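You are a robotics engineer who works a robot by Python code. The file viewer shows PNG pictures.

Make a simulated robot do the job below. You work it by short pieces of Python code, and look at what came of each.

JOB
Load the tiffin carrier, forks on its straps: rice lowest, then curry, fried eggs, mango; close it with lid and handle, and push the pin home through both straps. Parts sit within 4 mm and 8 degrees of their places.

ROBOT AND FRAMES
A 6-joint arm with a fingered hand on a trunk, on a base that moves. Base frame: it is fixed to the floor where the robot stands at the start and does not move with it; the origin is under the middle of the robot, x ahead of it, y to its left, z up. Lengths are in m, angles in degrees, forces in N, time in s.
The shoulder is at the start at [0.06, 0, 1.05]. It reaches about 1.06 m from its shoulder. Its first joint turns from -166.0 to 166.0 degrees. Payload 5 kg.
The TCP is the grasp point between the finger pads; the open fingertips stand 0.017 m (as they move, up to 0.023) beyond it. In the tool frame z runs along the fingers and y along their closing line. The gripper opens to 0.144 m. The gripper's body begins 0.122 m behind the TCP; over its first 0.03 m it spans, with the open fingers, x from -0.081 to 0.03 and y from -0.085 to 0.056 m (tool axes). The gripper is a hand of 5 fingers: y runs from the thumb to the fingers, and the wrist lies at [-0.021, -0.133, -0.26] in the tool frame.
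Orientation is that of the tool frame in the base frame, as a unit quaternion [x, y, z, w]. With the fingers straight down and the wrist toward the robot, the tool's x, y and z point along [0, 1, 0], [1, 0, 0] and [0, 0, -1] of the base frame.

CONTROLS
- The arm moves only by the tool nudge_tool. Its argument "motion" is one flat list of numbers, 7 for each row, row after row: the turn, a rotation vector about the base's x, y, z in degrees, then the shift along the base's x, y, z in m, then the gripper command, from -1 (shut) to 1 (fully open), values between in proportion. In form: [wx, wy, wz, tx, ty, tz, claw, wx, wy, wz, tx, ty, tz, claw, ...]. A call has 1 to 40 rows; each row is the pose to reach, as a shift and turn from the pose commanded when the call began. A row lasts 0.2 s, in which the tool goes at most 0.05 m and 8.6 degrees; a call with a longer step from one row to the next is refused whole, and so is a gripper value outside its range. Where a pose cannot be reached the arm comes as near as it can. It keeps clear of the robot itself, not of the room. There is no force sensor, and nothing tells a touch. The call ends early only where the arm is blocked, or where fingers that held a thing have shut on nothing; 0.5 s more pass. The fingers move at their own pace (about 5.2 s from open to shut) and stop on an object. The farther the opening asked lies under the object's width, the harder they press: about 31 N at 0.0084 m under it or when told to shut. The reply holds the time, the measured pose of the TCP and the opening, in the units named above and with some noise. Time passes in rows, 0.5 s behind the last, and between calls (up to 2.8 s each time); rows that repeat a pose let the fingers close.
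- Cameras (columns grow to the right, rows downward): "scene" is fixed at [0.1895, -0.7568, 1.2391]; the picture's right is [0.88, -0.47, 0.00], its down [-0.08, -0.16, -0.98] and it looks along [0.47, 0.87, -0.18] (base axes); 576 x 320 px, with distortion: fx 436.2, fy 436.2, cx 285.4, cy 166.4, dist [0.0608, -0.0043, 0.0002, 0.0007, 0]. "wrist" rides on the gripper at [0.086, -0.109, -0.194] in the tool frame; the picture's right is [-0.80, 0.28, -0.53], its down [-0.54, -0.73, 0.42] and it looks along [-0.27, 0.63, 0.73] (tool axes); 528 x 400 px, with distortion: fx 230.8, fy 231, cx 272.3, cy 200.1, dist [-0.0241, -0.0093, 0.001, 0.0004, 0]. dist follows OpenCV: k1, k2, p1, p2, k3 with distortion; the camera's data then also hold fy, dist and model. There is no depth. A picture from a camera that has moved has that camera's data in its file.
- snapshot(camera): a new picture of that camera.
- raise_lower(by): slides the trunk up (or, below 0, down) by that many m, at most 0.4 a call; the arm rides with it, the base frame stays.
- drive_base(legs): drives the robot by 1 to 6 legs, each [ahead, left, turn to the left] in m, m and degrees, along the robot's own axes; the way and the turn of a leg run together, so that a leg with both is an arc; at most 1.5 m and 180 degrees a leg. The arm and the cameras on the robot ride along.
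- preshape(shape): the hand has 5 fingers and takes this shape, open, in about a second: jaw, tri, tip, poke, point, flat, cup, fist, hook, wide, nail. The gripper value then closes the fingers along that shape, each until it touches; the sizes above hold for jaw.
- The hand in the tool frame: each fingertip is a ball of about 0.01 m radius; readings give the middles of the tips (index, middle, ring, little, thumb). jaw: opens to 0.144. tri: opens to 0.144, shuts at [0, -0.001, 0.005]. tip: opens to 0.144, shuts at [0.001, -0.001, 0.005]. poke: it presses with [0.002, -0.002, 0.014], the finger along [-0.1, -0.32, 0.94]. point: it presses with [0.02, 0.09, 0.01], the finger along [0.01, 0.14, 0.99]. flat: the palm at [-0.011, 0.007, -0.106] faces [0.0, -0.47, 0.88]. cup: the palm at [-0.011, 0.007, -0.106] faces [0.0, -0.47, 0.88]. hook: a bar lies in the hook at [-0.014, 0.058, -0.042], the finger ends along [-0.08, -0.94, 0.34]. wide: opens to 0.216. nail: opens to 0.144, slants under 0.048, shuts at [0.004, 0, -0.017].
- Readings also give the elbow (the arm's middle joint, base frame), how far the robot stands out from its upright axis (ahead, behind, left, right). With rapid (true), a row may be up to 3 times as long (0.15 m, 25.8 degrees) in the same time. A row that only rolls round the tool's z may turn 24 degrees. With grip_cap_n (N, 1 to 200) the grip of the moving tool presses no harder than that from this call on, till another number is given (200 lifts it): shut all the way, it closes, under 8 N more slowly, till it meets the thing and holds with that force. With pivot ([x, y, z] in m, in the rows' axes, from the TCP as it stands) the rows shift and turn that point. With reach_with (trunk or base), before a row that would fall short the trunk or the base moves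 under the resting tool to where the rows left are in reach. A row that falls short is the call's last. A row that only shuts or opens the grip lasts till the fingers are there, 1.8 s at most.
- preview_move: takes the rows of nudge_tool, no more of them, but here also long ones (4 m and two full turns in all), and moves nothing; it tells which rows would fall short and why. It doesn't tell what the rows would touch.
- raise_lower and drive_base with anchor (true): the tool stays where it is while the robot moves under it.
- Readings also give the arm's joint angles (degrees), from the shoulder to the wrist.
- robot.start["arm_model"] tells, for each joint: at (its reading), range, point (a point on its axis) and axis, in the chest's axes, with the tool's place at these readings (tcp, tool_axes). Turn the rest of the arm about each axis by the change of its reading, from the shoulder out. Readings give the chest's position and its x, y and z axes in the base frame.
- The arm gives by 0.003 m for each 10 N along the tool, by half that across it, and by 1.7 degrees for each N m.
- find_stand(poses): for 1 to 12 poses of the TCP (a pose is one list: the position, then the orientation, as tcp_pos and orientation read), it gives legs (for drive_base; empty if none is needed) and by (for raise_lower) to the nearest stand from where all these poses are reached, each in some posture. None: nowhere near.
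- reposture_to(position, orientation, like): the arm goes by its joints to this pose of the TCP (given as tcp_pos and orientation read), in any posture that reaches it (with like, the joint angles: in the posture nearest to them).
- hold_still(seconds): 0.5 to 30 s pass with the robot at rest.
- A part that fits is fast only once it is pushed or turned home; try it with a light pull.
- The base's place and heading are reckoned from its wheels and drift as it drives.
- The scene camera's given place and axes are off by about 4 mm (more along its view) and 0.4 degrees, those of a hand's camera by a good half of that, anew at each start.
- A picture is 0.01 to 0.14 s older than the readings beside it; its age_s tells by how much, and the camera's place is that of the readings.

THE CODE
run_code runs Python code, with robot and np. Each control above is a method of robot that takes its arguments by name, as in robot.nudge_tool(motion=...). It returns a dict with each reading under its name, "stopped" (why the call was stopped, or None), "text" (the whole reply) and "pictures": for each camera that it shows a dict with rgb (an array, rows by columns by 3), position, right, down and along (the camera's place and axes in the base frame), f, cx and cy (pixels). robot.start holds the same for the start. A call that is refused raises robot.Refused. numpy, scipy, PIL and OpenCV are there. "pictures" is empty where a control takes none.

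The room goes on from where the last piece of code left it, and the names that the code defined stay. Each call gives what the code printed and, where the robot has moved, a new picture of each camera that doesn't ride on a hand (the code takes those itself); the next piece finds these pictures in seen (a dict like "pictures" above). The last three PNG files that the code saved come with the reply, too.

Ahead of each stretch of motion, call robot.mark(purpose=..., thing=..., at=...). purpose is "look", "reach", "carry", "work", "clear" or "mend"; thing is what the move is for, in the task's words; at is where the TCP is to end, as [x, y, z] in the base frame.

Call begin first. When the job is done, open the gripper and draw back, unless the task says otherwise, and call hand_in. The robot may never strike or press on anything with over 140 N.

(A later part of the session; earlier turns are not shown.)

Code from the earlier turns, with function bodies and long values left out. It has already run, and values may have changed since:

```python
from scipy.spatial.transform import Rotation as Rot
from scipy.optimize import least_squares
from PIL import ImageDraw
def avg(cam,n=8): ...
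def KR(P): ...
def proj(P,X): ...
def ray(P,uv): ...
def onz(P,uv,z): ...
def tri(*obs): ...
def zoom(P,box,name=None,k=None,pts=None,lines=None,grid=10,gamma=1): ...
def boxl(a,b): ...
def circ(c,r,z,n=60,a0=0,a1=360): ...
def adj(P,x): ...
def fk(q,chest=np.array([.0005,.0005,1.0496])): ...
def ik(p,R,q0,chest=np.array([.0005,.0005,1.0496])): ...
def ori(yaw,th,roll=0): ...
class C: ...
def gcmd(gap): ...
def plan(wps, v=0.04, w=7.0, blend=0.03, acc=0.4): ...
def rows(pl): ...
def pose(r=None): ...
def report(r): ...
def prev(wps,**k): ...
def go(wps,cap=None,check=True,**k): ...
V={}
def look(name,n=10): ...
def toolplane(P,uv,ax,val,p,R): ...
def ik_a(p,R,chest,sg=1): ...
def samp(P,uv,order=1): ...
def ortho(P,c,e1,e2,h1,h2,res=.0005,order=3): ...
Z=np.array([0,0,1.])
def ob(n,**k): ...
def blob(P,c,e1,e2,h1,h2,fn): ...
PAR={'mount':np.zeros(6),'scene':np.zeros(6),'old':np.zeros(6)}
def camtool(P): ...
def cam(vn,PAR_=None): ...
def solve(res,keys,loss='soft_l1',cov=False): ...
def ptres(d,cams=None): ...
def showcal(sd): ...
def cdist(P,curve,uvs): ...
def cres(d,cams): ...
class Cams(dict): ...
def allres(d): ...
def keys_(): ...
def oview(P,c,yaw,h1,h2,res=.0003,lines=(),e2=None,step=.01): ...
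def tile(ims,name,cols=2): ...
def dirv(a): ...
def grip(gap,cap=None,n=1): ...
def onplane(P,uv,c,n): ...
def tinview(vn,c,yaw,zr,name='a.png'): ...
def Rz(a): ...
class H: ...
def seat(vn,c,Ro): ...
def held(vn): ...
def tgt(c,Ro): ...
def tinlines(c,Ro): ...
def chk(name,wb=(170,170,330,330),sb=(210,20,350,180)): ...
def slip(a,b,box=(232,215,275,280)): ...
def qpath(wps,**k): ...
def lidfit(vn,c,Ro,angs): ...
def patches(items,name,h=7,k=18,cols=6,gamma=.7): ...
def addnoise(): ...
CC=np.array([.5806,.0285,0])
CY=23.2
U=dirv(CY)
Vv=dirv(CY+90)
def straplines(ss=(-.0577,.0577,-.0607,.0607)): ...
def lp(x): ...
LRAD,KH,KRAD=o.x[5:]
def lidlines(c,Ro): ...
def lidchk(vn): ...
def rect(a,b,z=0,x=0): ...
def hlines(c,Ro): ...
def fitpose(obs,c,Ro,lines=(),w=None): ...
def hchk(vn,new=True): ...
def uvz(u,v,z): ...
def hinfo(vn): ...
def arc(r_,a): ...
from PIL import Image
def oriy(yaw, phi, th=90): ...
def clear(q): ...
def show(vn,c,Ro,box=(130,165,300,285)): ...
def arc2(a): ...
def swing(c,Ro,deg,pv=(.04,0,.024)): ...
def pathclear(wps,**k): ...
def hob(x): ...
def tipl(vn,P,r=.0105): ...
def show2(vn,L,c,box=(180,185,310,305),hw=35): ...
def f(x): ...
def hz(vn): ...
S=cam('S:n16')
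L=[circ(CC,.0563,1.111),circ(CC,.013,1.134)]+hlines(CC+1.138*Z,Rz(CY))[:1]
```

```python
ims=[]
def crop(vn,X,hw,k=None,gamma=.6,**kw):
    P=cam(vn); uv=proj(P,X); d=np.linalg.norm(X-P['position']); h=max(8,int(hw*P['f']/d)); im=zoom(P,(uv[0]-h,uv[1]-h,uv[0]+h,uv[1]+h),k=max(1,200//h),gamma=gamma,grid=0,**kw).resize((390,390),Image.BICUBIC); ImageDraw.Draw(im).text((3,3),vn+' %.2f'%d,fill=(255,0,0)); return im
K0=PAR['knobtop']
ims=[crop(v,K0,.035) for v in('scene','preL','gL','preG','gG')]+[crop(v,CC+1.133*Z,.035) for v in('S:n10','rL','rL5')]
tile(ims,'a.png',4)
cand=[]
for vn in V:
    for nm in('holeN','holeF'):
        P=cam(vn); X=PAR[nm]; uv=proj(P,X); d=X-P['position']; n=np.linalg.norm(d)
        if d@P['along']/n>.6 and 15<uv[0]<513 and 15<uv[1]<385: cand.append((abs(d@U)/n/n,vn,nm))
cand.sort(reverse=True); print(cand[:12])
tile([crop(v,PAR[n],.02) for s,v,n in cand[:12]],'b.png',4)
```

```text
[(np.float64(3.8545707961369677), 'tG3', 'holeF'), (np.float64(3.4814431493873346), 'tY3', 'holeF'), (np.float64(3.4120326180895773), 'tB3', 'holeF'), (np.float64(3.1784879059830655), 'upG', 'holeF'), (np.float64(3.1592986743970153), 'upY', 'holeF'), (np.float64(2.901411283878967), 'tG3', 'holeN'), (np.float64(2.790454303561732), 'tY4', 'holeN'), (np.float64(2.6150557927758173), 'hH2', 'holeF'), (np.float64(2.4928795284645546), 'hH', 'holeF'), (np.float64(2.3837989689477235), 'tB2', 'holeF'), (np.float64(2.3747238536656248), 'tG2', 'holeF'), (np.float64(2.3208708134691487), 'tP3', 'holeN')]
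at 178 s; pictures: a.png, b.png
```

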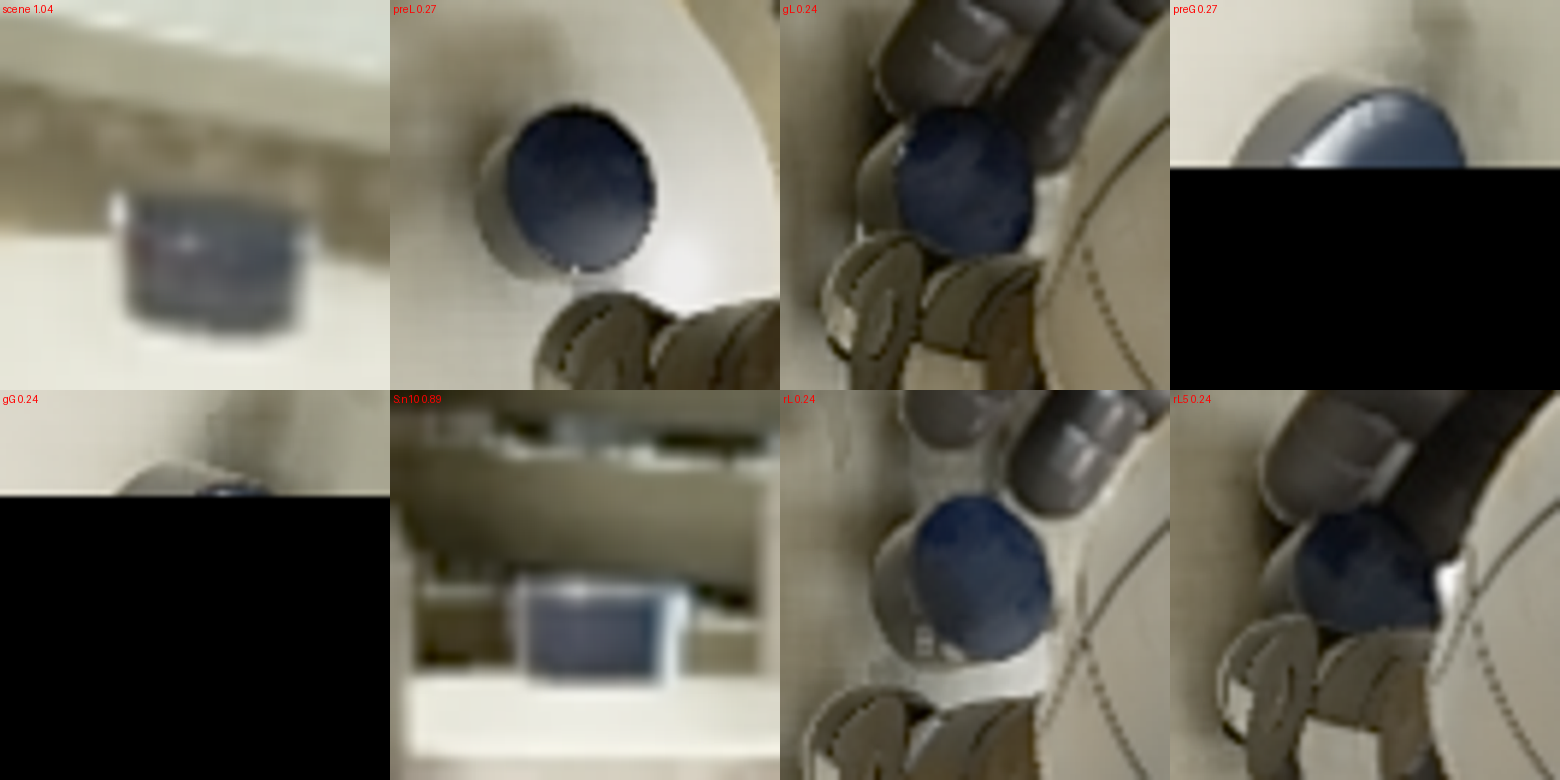

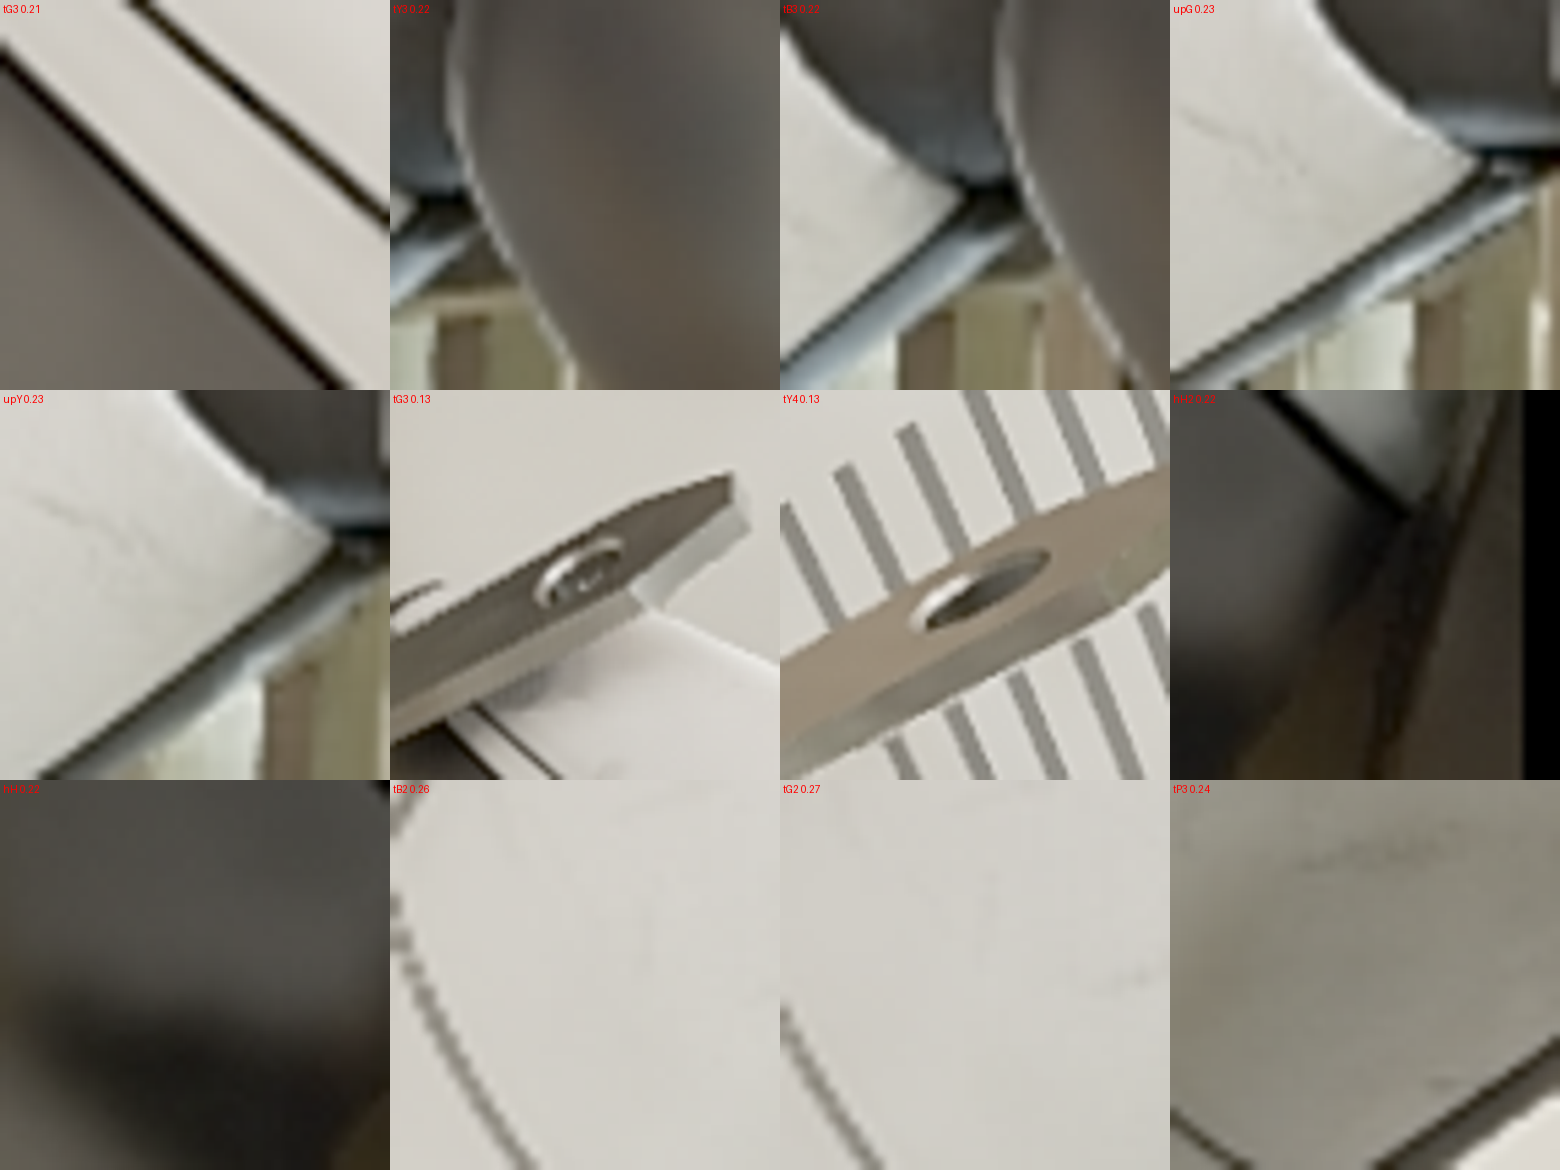

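```python
S=dict(cam('S:n10')); S['rgbf']=np.mean([V[v]['S']['rgbf'] for v in('n2','n3','n7','n8','n9','n10')],0); S['rgb']=S['rgbf'].astype(np.uint8)
S2=dict(cam('S:gL')); S2['rgbf']=np.mean([V[v]['S']['rgbf'] for v in('preL','gL','gL2')],0); S2['rgb']=S2['rgbf'].astype(np.uint8)
tile([zoom(S,(236,122,304,162),gamma=.9,k=22),zoom(S2,(236,122,304,162),gamma=.9,k=22)],'a.png',1)
tile([zoom(cam('S:'+v),(236,120,304,146),gamma=.8,k=11) for v in('n11','n12','n13','n14','n15','n16')],'b.png',2)
cand=[]
for vn in V:
    P=cam(vn); X=K0 if list(V).index(vn)<list(V).index('gL') else CC+1.133*Z; uv=proj(P,X); d=X-P['position']; n=np.linalg.norm(d)
    if d@P['along']/n>.6 and 10<uv[0]<518 and 10<uv[1]<390: cand.append((abs(d[2])/n,vn,X))
cand.sort(key=lambda t:t[0]); print([(round(a,2),b) for a,b,_ in cand[:8]])
tile([crop(v,X,.035) for s,v,X in cand[:8]],'w.png',4)
```

```text
[(np.float64(0.29), 'gP'), (np.float64(0.34), 'preP'), (np.float64(0.49), 'gB'), (np.float64(0.57), 'preB'), (np.float64(0.6), 'start'), (np.float64(0.63), 'tP3'), (np.float64(0.63), 'mid2'), (np.float64(0.63), 'mid')]
at 178 s; pictures: a.png, b.png, w.png
```

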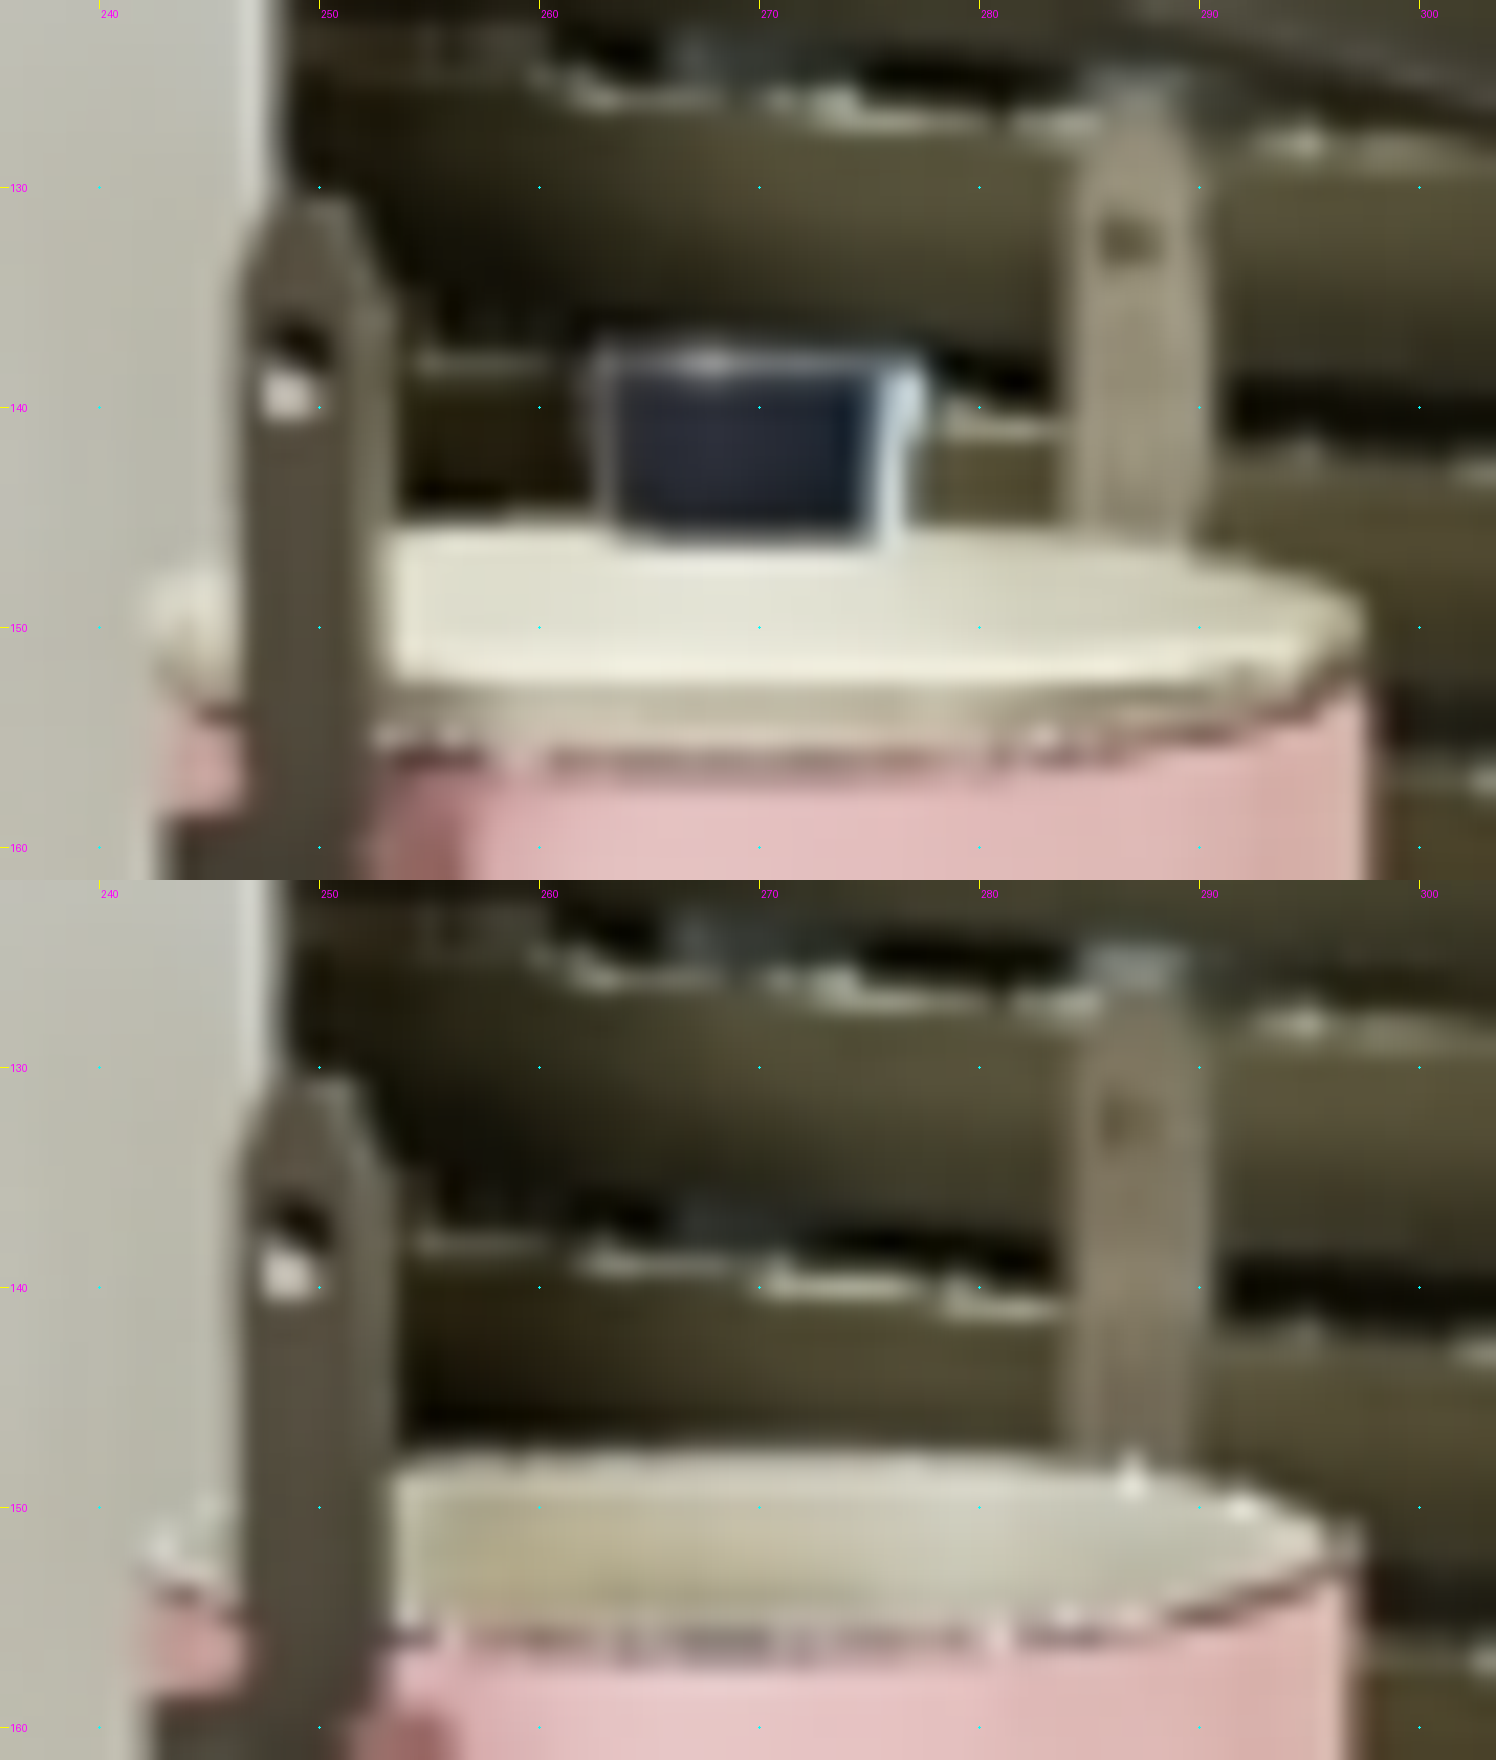

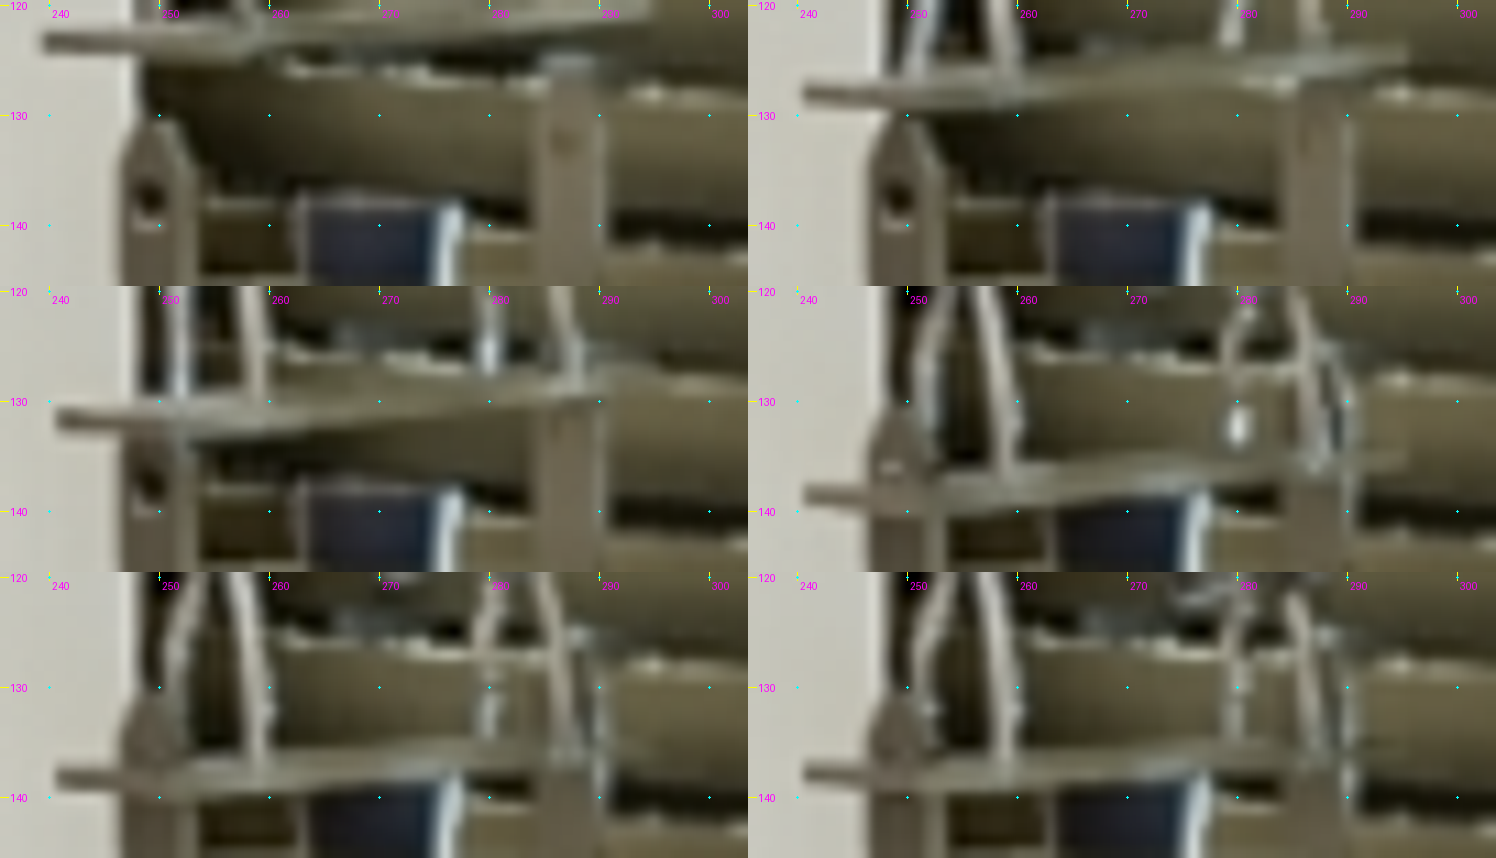

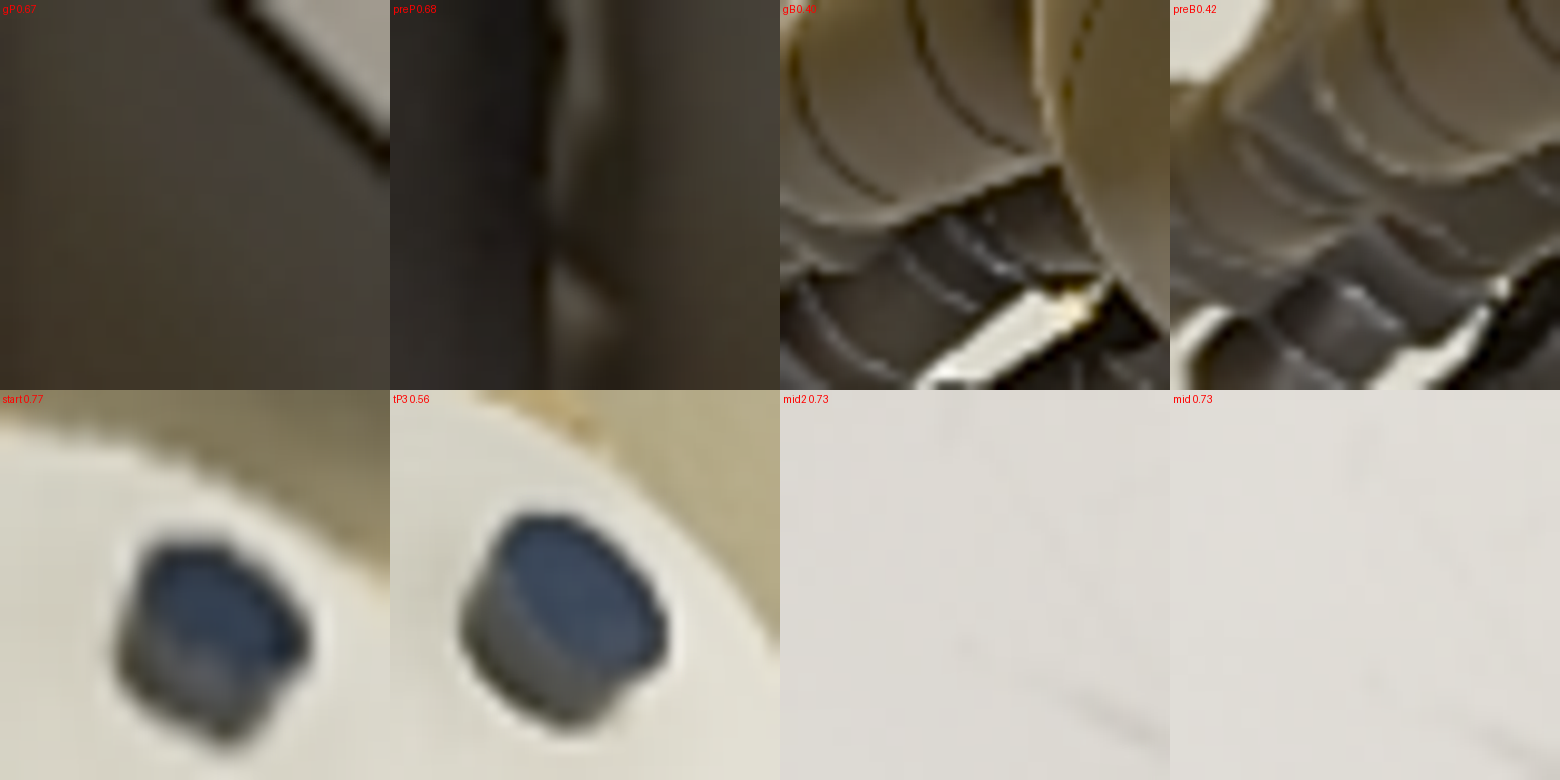

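```python
W=cam('n16');S=cam('S:n16')
zoom(W,(165,205,295,325),'a.png',gamma=.7,k=11)
zoom(S,(234,100,304,162),'b.png',gamma=.7,k=20)
```

```text
at 178 s; pictures: a.png, b.png
```

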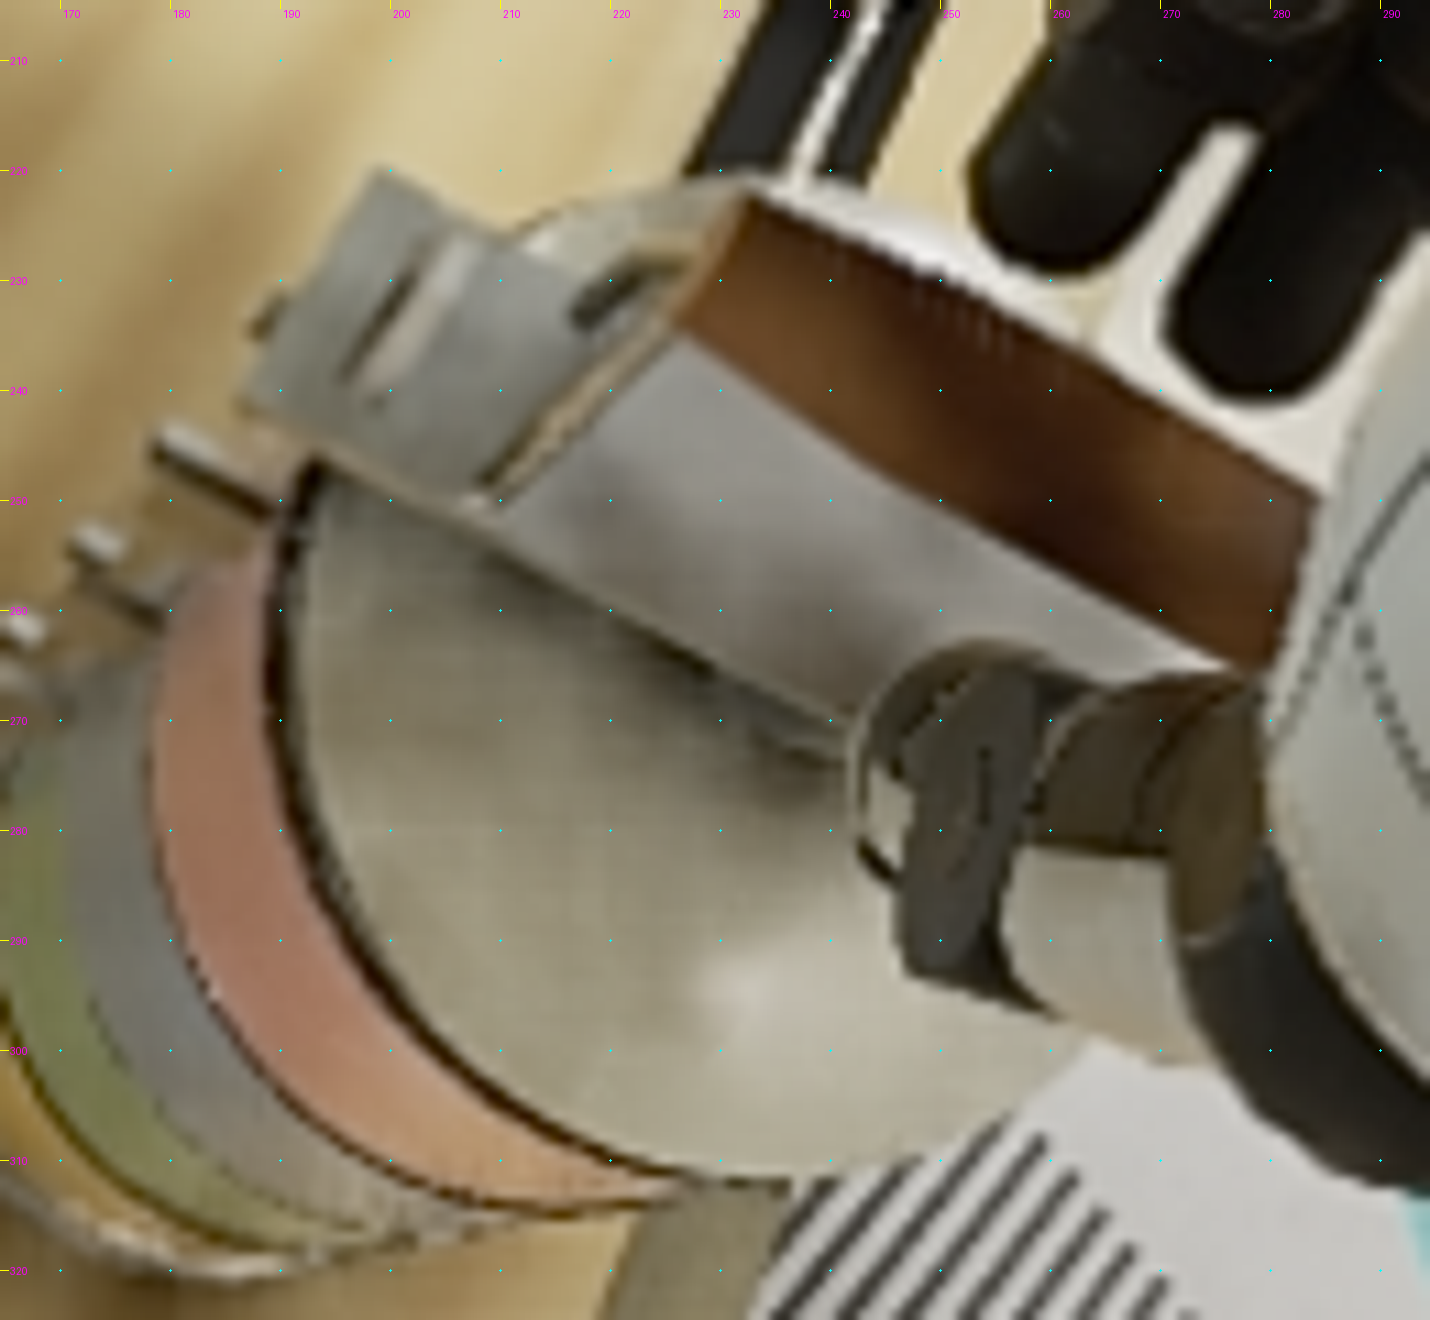

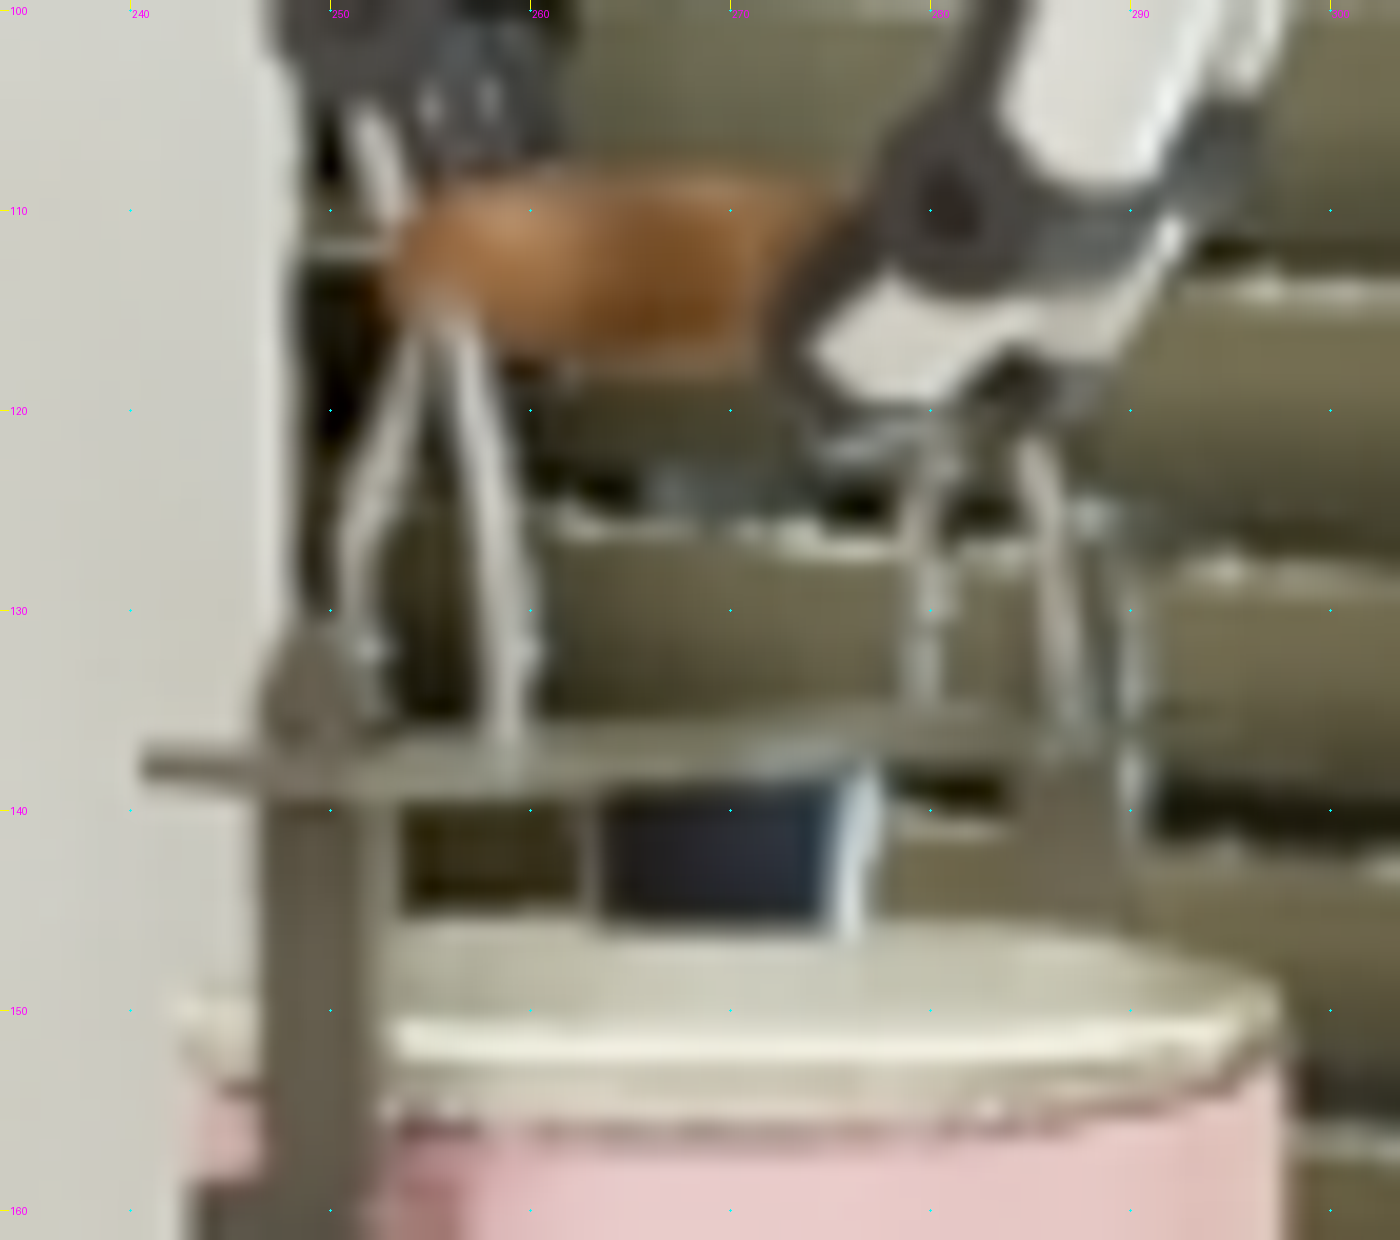

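```python
Sa=S2; Sb=dict(cam('S:n10')); Sb['rgbf']=np.mean([V[v]['S']['rgbf'] for v in('n7','n8','n9','n10')],0); Sb['rgb']=Sb['rgbf'].astype(np.uint8); Sc=cam('S:n16')
tile([zoom(P,(236,140,304,220),gamma=.9,k=8) for P in(Sa,Sb,Sc)],'a.png',3)
np.set_printoptions(linewidth=220)
for nm,P in(('nolid',Sa),('lid',Sb),('now',Sc)):
    A=P['rgbf']; g=A.mean(-1); out=[]
    for row in(162,172,180,190,200,212,222,240):
        pr=g[row-1:row+2,288:304].mean(0) if row<186 else (A[row-1:row+2,288:304,2]-A[row-1:row+2,288:304,0]*.5).mean(0)
        d=np.abs(np.diff(pr)); i=d.argmax(); w=d[max(i-1,0):i+2]; out.append(round(288+.5+(w*np.arange(max(i-1,0),max(i-1,0)+len(w))).sum()/w.sum(),1))
    o2=[]
    for col in(258,264,270,276,282,288,293):
        pr=(A[150:162,col-1:col+2,0]-A[150:162,col-1:col+2,1]).mean(1); h=(pr[1]+pr[-1])/2; i=np.where(pr>h)[0]; i=i[i>0][0]; o2.append(round(150+i-1+(h-pr[i-1])/(pr[i]-pr[i-1]),1))
    o3=[]
    for col in(258,264,270,276,282,288,293):
        pr=(A[174:190,col-1:col+2,2]-A[174:190,col-1:col+2,0]).mean(1); h=(pr[0]+pr[-1])/2; i=np.where(pr>h)[0][0]; o3.append(round(174+i-1+(h-pr[i-1])/(pr[i]-pr[i-1]),1))
    print(nm,'right',np.array(out),'pink top',np.array(o2),'pink/blue',np.array(o3))
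tile([zoom(cam(v),(160,190,300,320),gamma=.7,k=5) for v in('rL3','rL4','rL5','n11')],'b.png',2)
tile([crop(v,X,.075) for v,X in[('S:tL',CC+1.17*Z),('S:tL2',CC+1.15*Z),('S:tL3',CC+1.12*Z),('S:rL',CC+1.12*Z),('S:rL2',CC+1.12*Z),('S:rL3',CC+1.12*Z),('S:rL4',CC+1.12*Z),('S:rL5',CC+1.12*Z)]],'w.png',4)
```

```text
nolid right [296.8 296.8 296.8 296.6 296.5 296.3 296.9 295.3] pink top [155.7 156.4 156.9 156.  155.8 155.  153.8] pink/blue [181.3 181.6 181.7 181.4 180.9 180.2 178.8]
lid right [297.7 297.6 296.9 296.7 296.5 296.4 295.3 294.6] pink top [155.7 155.6 155.8 155.4 155.3 154.5 153.7] pink/blue [181.  181.3 181.5 181.3 180.9 180.1 178.9]
now right [297.7 297.6 296.9 297.1 296.6 296.5 296.3 295.3] pink top [155.6 155.8 155.8 155.3 155.3 154.5 153.8] pink/blue [181.  181.3 181.5 181.3 180.9 180.1 178.9]
at 178 s; pictures: a.png, b.png, w.png
```

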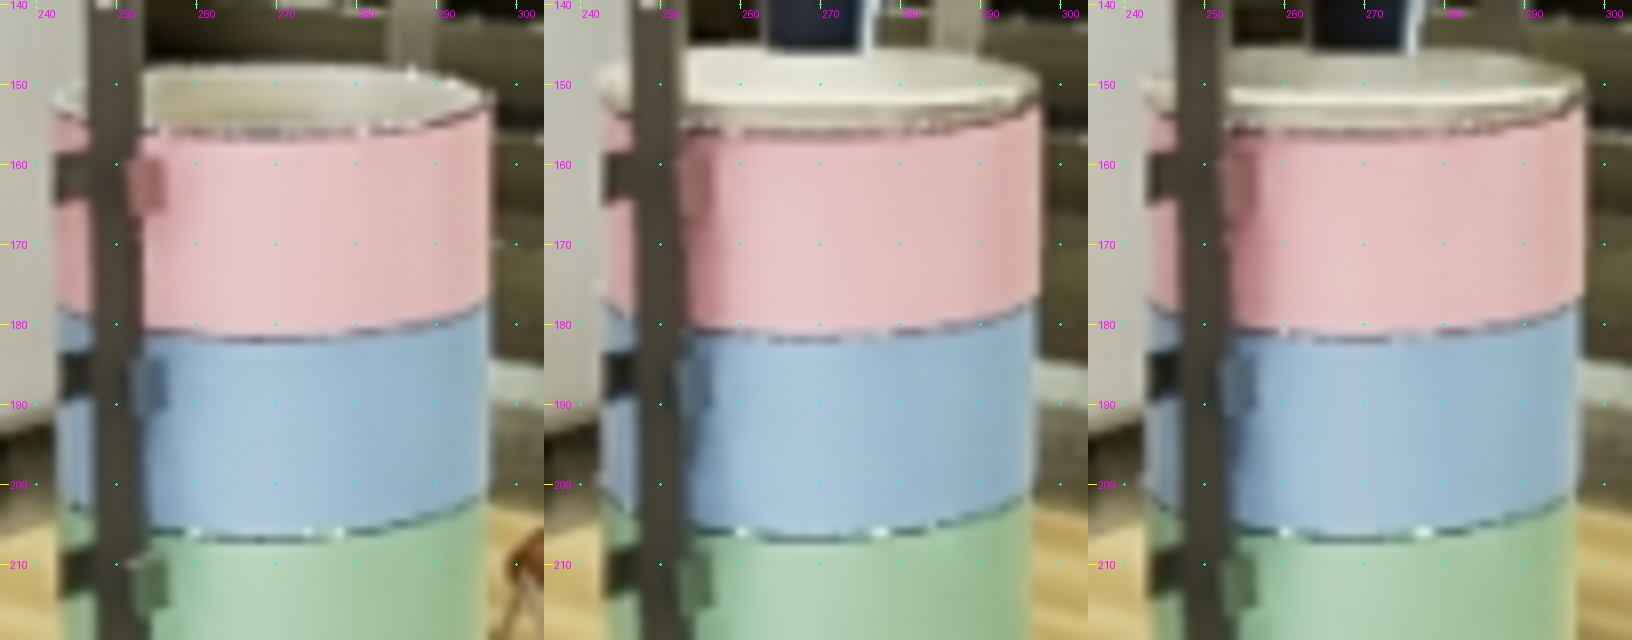

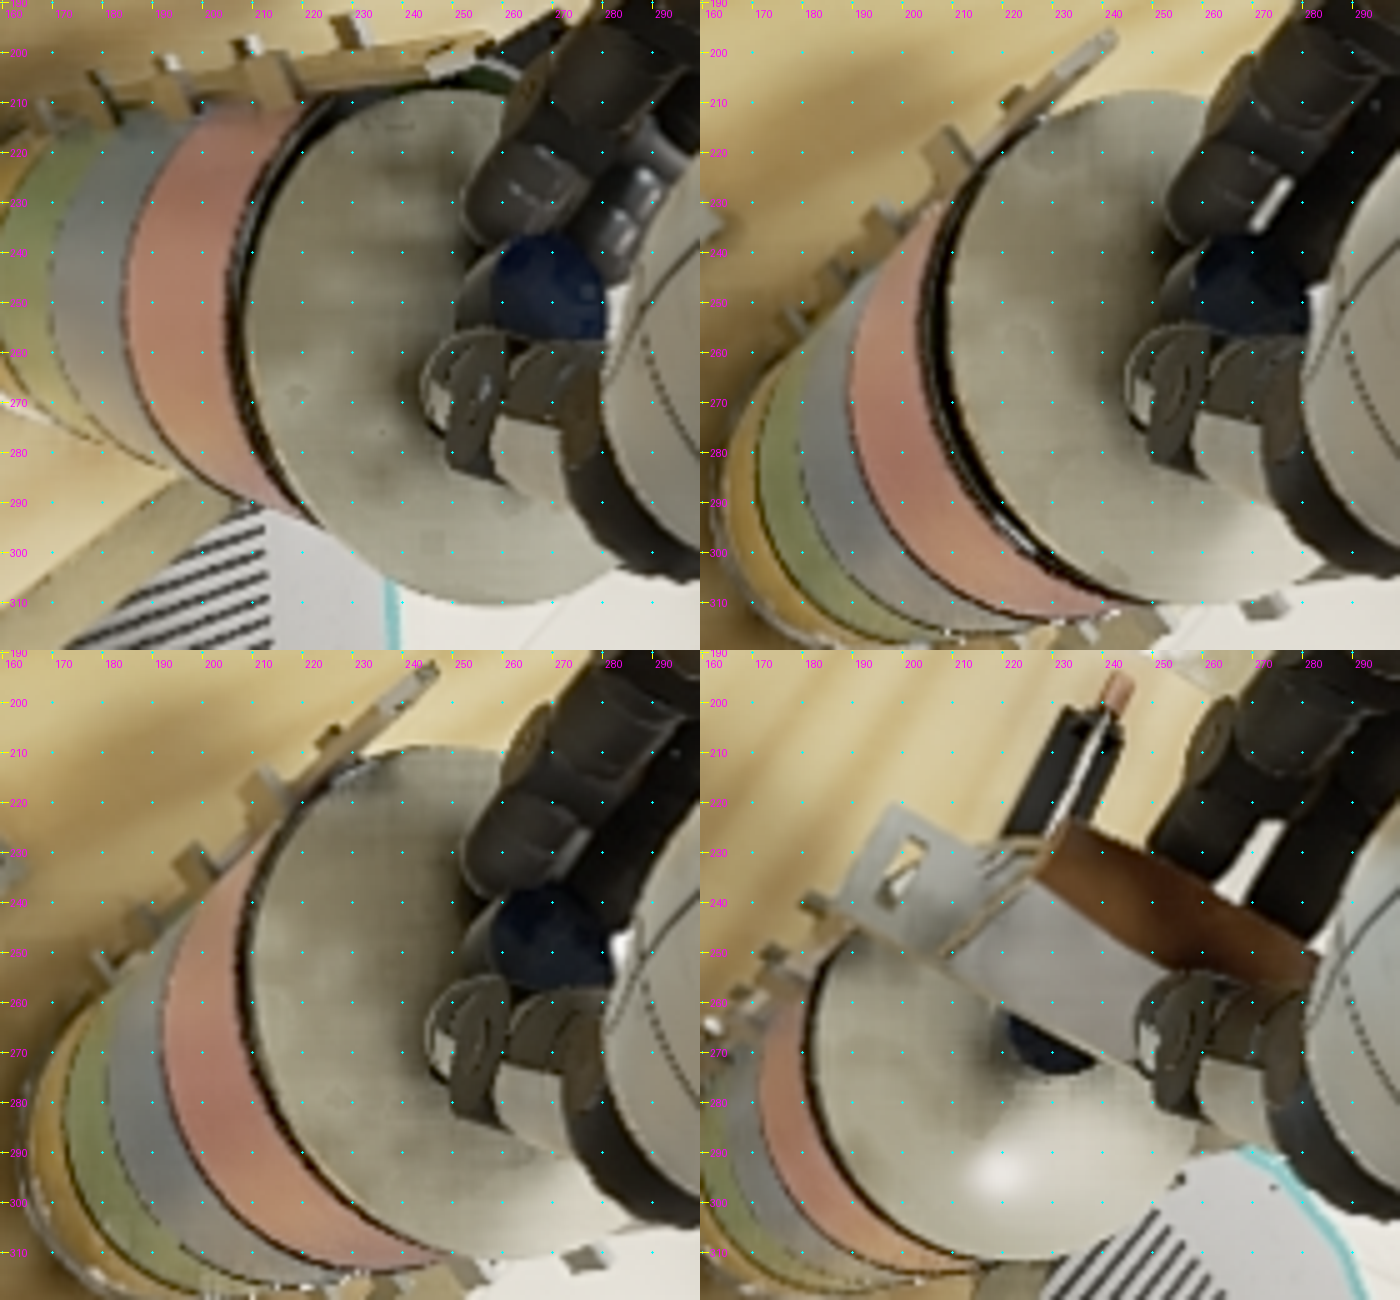

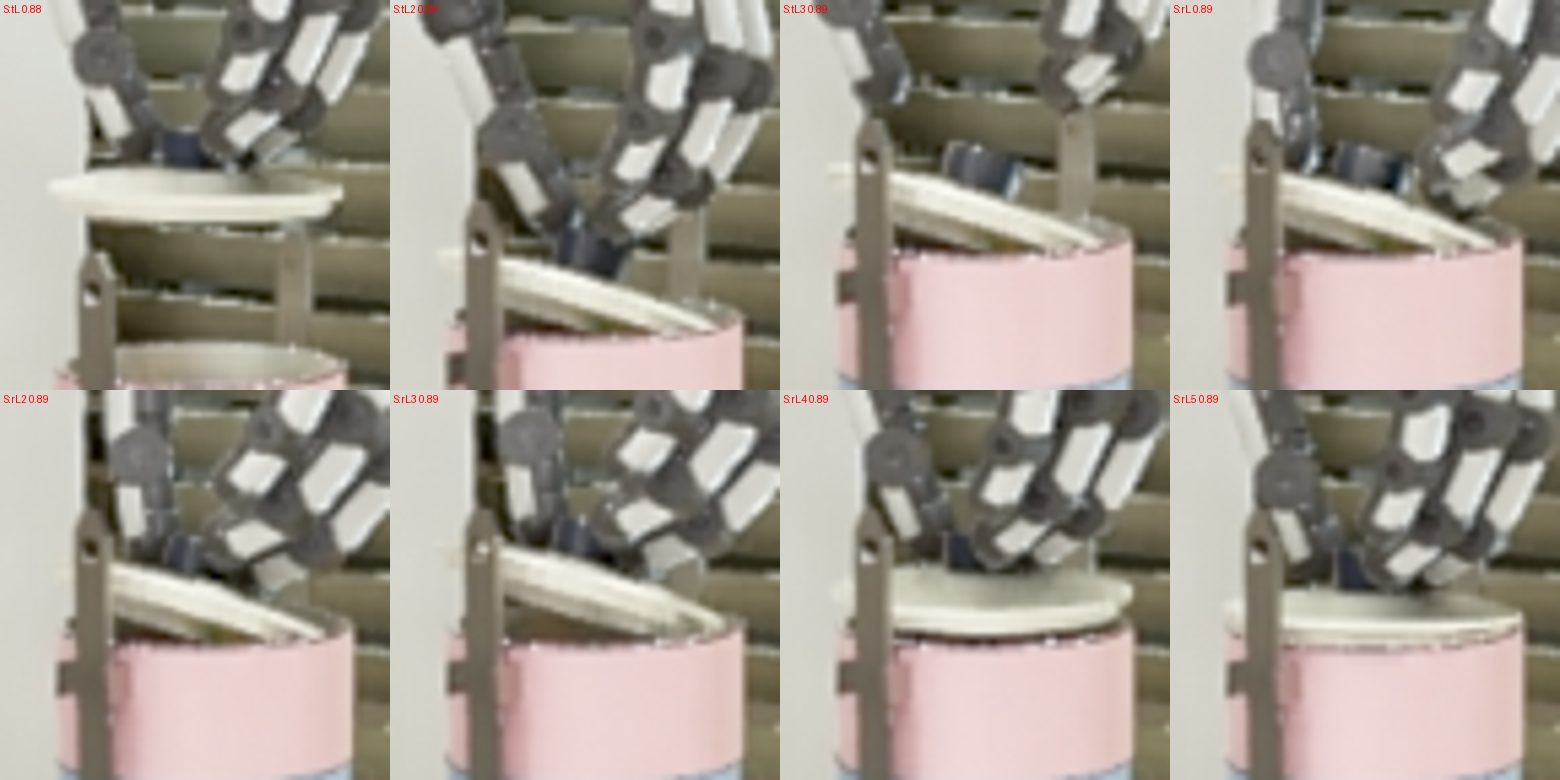

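```python
lp=[(193.5,249),(191.5,258),(191,266),(192.5,277),(196,287),(201,296),(209,304),(218,309),(226,311),(236,311.7),(246,310),(255,306),(262,300),(212,225.6),(219,222.6),(228,220.8),(240,221)]
tp=[(189,256),(188,264),(188.5,274),(191.5,285),(197,294.5),(204,302),(212,307.5),(220,310.7)]
bp=[(179.5,259),(178,270),(179,283),(183,294),(190,304),(200,311),(212,314.5),(222,314)]
sl=[(256,152.4),(262,152.6),(270,152.7),(278,152.7),(285,152.5),(291,152.1),(295.5,151.4)]
st=[(258,155.3),(264,155.7),(270,155.8),(276,155.5),(282,155.2),(288,154.5),(293,153.6),(245,153.7)]
sb=list(zip((258,264,270,276,282,288,293),[181.,181.3,181.5,181.3,180.9,180.1,178.9]))
def tc(u,v,z,r,au=0,av=0):
    return circ((0,0),r,0,n=361)@Rot.from_rotvec(np.radians(au*Vv-av*U)).as_matrix().T+uvz(u,v,z)
def front(L): return L[np.argsort((np.degrees(np.arctan2(*(L-L.mean(0))[:,1::-1].T))-243+180)%360)][95:265]
def f(x):
    d=x[11:14]; Ll=tc(x[0],x[1],x[2],.05635,x[3],x[4]); Lt=tc(x[5],x[6],x[7],.0562); Lb=tc(x[8],x[9],x[10],.0562)
    e=lambda L:[proj(S,L)[:,0].min(),proj(S,L)[:,0].max()]
    return np.r_[cdist(W,Ll+d+.002*Z,lp),cdist(W,Lt+d,tp),cdist(W,Lb+d,bp),cdist(S,front(Ll),sl),cdist(S,front(Lt),st),cdist(S,front(Lb),sb),np.array(e(Ll))-[241.9,297.5],np.array(e(Lt))-[242.4,297.8],np.array(e(Lb))-[242,296.9],d/.004]
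o=least_squares(f,[0,0,1.109,2,0,0,0,1.105,0,0,1.055,0,0,0],x_scale=[.003]*3+[1,1]+[.003]*9); print(o.x.round(4),o.fun.round(1)); print((np.sqrt(np.diag(np.linalg.inv(o.jac.T@o.jac)))*.35).round(4))
obs=[(W,(.0695,-.014,0),(198.7,219.5)),(W,(.0695,.014,0),(186.6,239.8)),(W,(.041,0,.0463),(229.4,227.7)),(S,(-.0695,.014,-.0018),(240.5,137.7)),(S,(-.041,0,.0463),(255.3,112.8)),(S,(-.043,-.011,0),(259,137)),(S,(.043,-.011,0),(287.2,135.7))]
ln=[(W,(-.07,.014,-.0035),(.07,.014,-.0035),[(200,249.7),(220,260.6),(240,271.6)]),(W,(-.05,0,.0463),(.05,0,.0463),[(255,244),(275,255)]),(S,(-.07,-.014,-.0035),(.07,-.014,-.0035),[(256,139.2),(264,138.7),(272,138.3),(281,137.7),(288,137.3)]),(S,(-.05,0,.0463),(.05,0,.0463),[(268,113)])]
c_,R_=fitpose(obs,CC+1.138*Z,Rz(CY),ln); print(R_[:,2]@U,R_[:,2]@Vv)
```

```text
[-0.0008 -0.0012  1.1082  3.5606  3.5041  0.0022  0.0007  1.1068  0.0015  0.0006  1.0563  0.001   0.      0.0001] [ 0.1  0.3  0.4  0.4  0.2 -0.4 -0.6 -0.5  0.1  0.2  0.1 -0.   0.4 -0.4 -0.1  0.1 -0.2  0.4  0.2 -0.1 -0.3 -0.2 -0.1  0.   0.2 -0.8  0.1  0.3  0.3 -0.   0.  -0.1  0.   0.3  0.2  0.1 -0.1 -0.2 -0.2 -0.1  0.1 -0.  -0.1
  0.1  0.   0.1  0.1 -0.2  0.1  0.2  0.   0.  -0.1 -0.1 -0.2 -0.  -0.1 -0.1 -0.4  0.6  0.3  0.2  0.   0. ]
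[0.0011 0.0009 0.0009 0.7197 0.9353 0.001  0.0009 0.0003 0.001  0.0009 0.0004 0.0007 0.0012 0.0009]
res [ 0.  -0.  -0.9  0.2 -0.1  0.6 -0.8  0.   0.2  0.1 -0.4  0.1 -0.2 -0.1  0.4  0.4  0.4  0.5 -0.1 -0.   0.  -0.   0.1  0.1  0. ]
c [0.5812 0.0301 1.1382] ypr [21.3  3.3 -1.1] sd [0.2 0.3 0.2] [0.4 0.3 0.3]
0.05863870134202532 0.016482481595721365
at 178 s; pictures: none, as the robot has not moved
```

```python
Rl=ori(CY,90); tipT=np.array([.0122,.0355,.005]); rad=dirv(CY+207)
def ptip(r_,z=1.1175): return uvz(-.0005,-.001,z)+r_*rad-Rl@tipT-[.0007,-.0013,0]
p0=ptip(.071); print((p0-CC)@U,(p0-CC)@Vv,p0)
robot.mark(purpose='mend',thing='lid',at=[float(x) for x in ptip(.0615)])
wps=[(uvz(-.03,.004,1.19),Rl,gcmd(.05)),(uvz(-.08,.004,1.175),None,None),(ptip(.075,1.13),None,None),(p0,None,None)]
qpath(wps,v=.015,blend=.01)
go(wps,v=.015,blend=.01,acc=.4)
def lz(vn):
    look(vn); addnoise(); W=cam(vn); S=cam('S:'+vn); p,R=camtool(V[vn]['W']); X=p+R@np.array(C.last['fingertips'][0]); print('tip',(X-CC)@U,(X-CC)@Vv,X[2],C.last['fingertips'])
    uv=proj(W,CC+1.12*Z); zoom(W,(uv[0]-75,uv[1]-70,uv[0]+95,uv[1]+70),'a.png',gamma=.7,k=8,lines=tipl(vn,W)[:1])
    zoom(S,(222,100,306,170),'b.png',gamma=.8,k=16,lines=tipl(vn,S)[:1]+hlines(CC+1.1355*Z,Rz(CY))[:1])
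lz('m0')
```

```text
-0.07609273347238464 0.0037373097962377167 [0.5092 0.002  1.1225]
[[-44.   3.   0.  99. -71. 114.  77.]
 [-47.  -3.   0. 106. -71. 114.  80.]
 [-49.  -7.   0. 113. -69. 112.  83.]
 [-49.  -6.   0. 117. -66. 105.  90.]] [-49.  -5.   0. 118. -66. 104.  91.] max step [1. 2. 0. 3. 1. 3. 2.]
t 181.0 tcp [ 0.5098 -0.0004  1.1238] err mm [ 0.6 -2.4  1.3] deg [-0.05  0.22 -0.13] gap 0.0492 q [-48.5, -4.8, 0.0, 117.2, -65.7, 104.3, 90.2] chest [0.1122, -0.1862, 1.1478] stopped None
tip -0.06446464253228533 -0.03328228006986665 1.1153649040264753 [[0.0113, 0.0355, 0.0054], [-0.0128, 0.0352, 0.006], [-0.0348, -0.0101, -0.0776], [-0.0505, -0.0127, -0.0875], [-0.0002, -0.0353, 0.0036]]
at 181 s; pictures: scene, a.png, b.png
```

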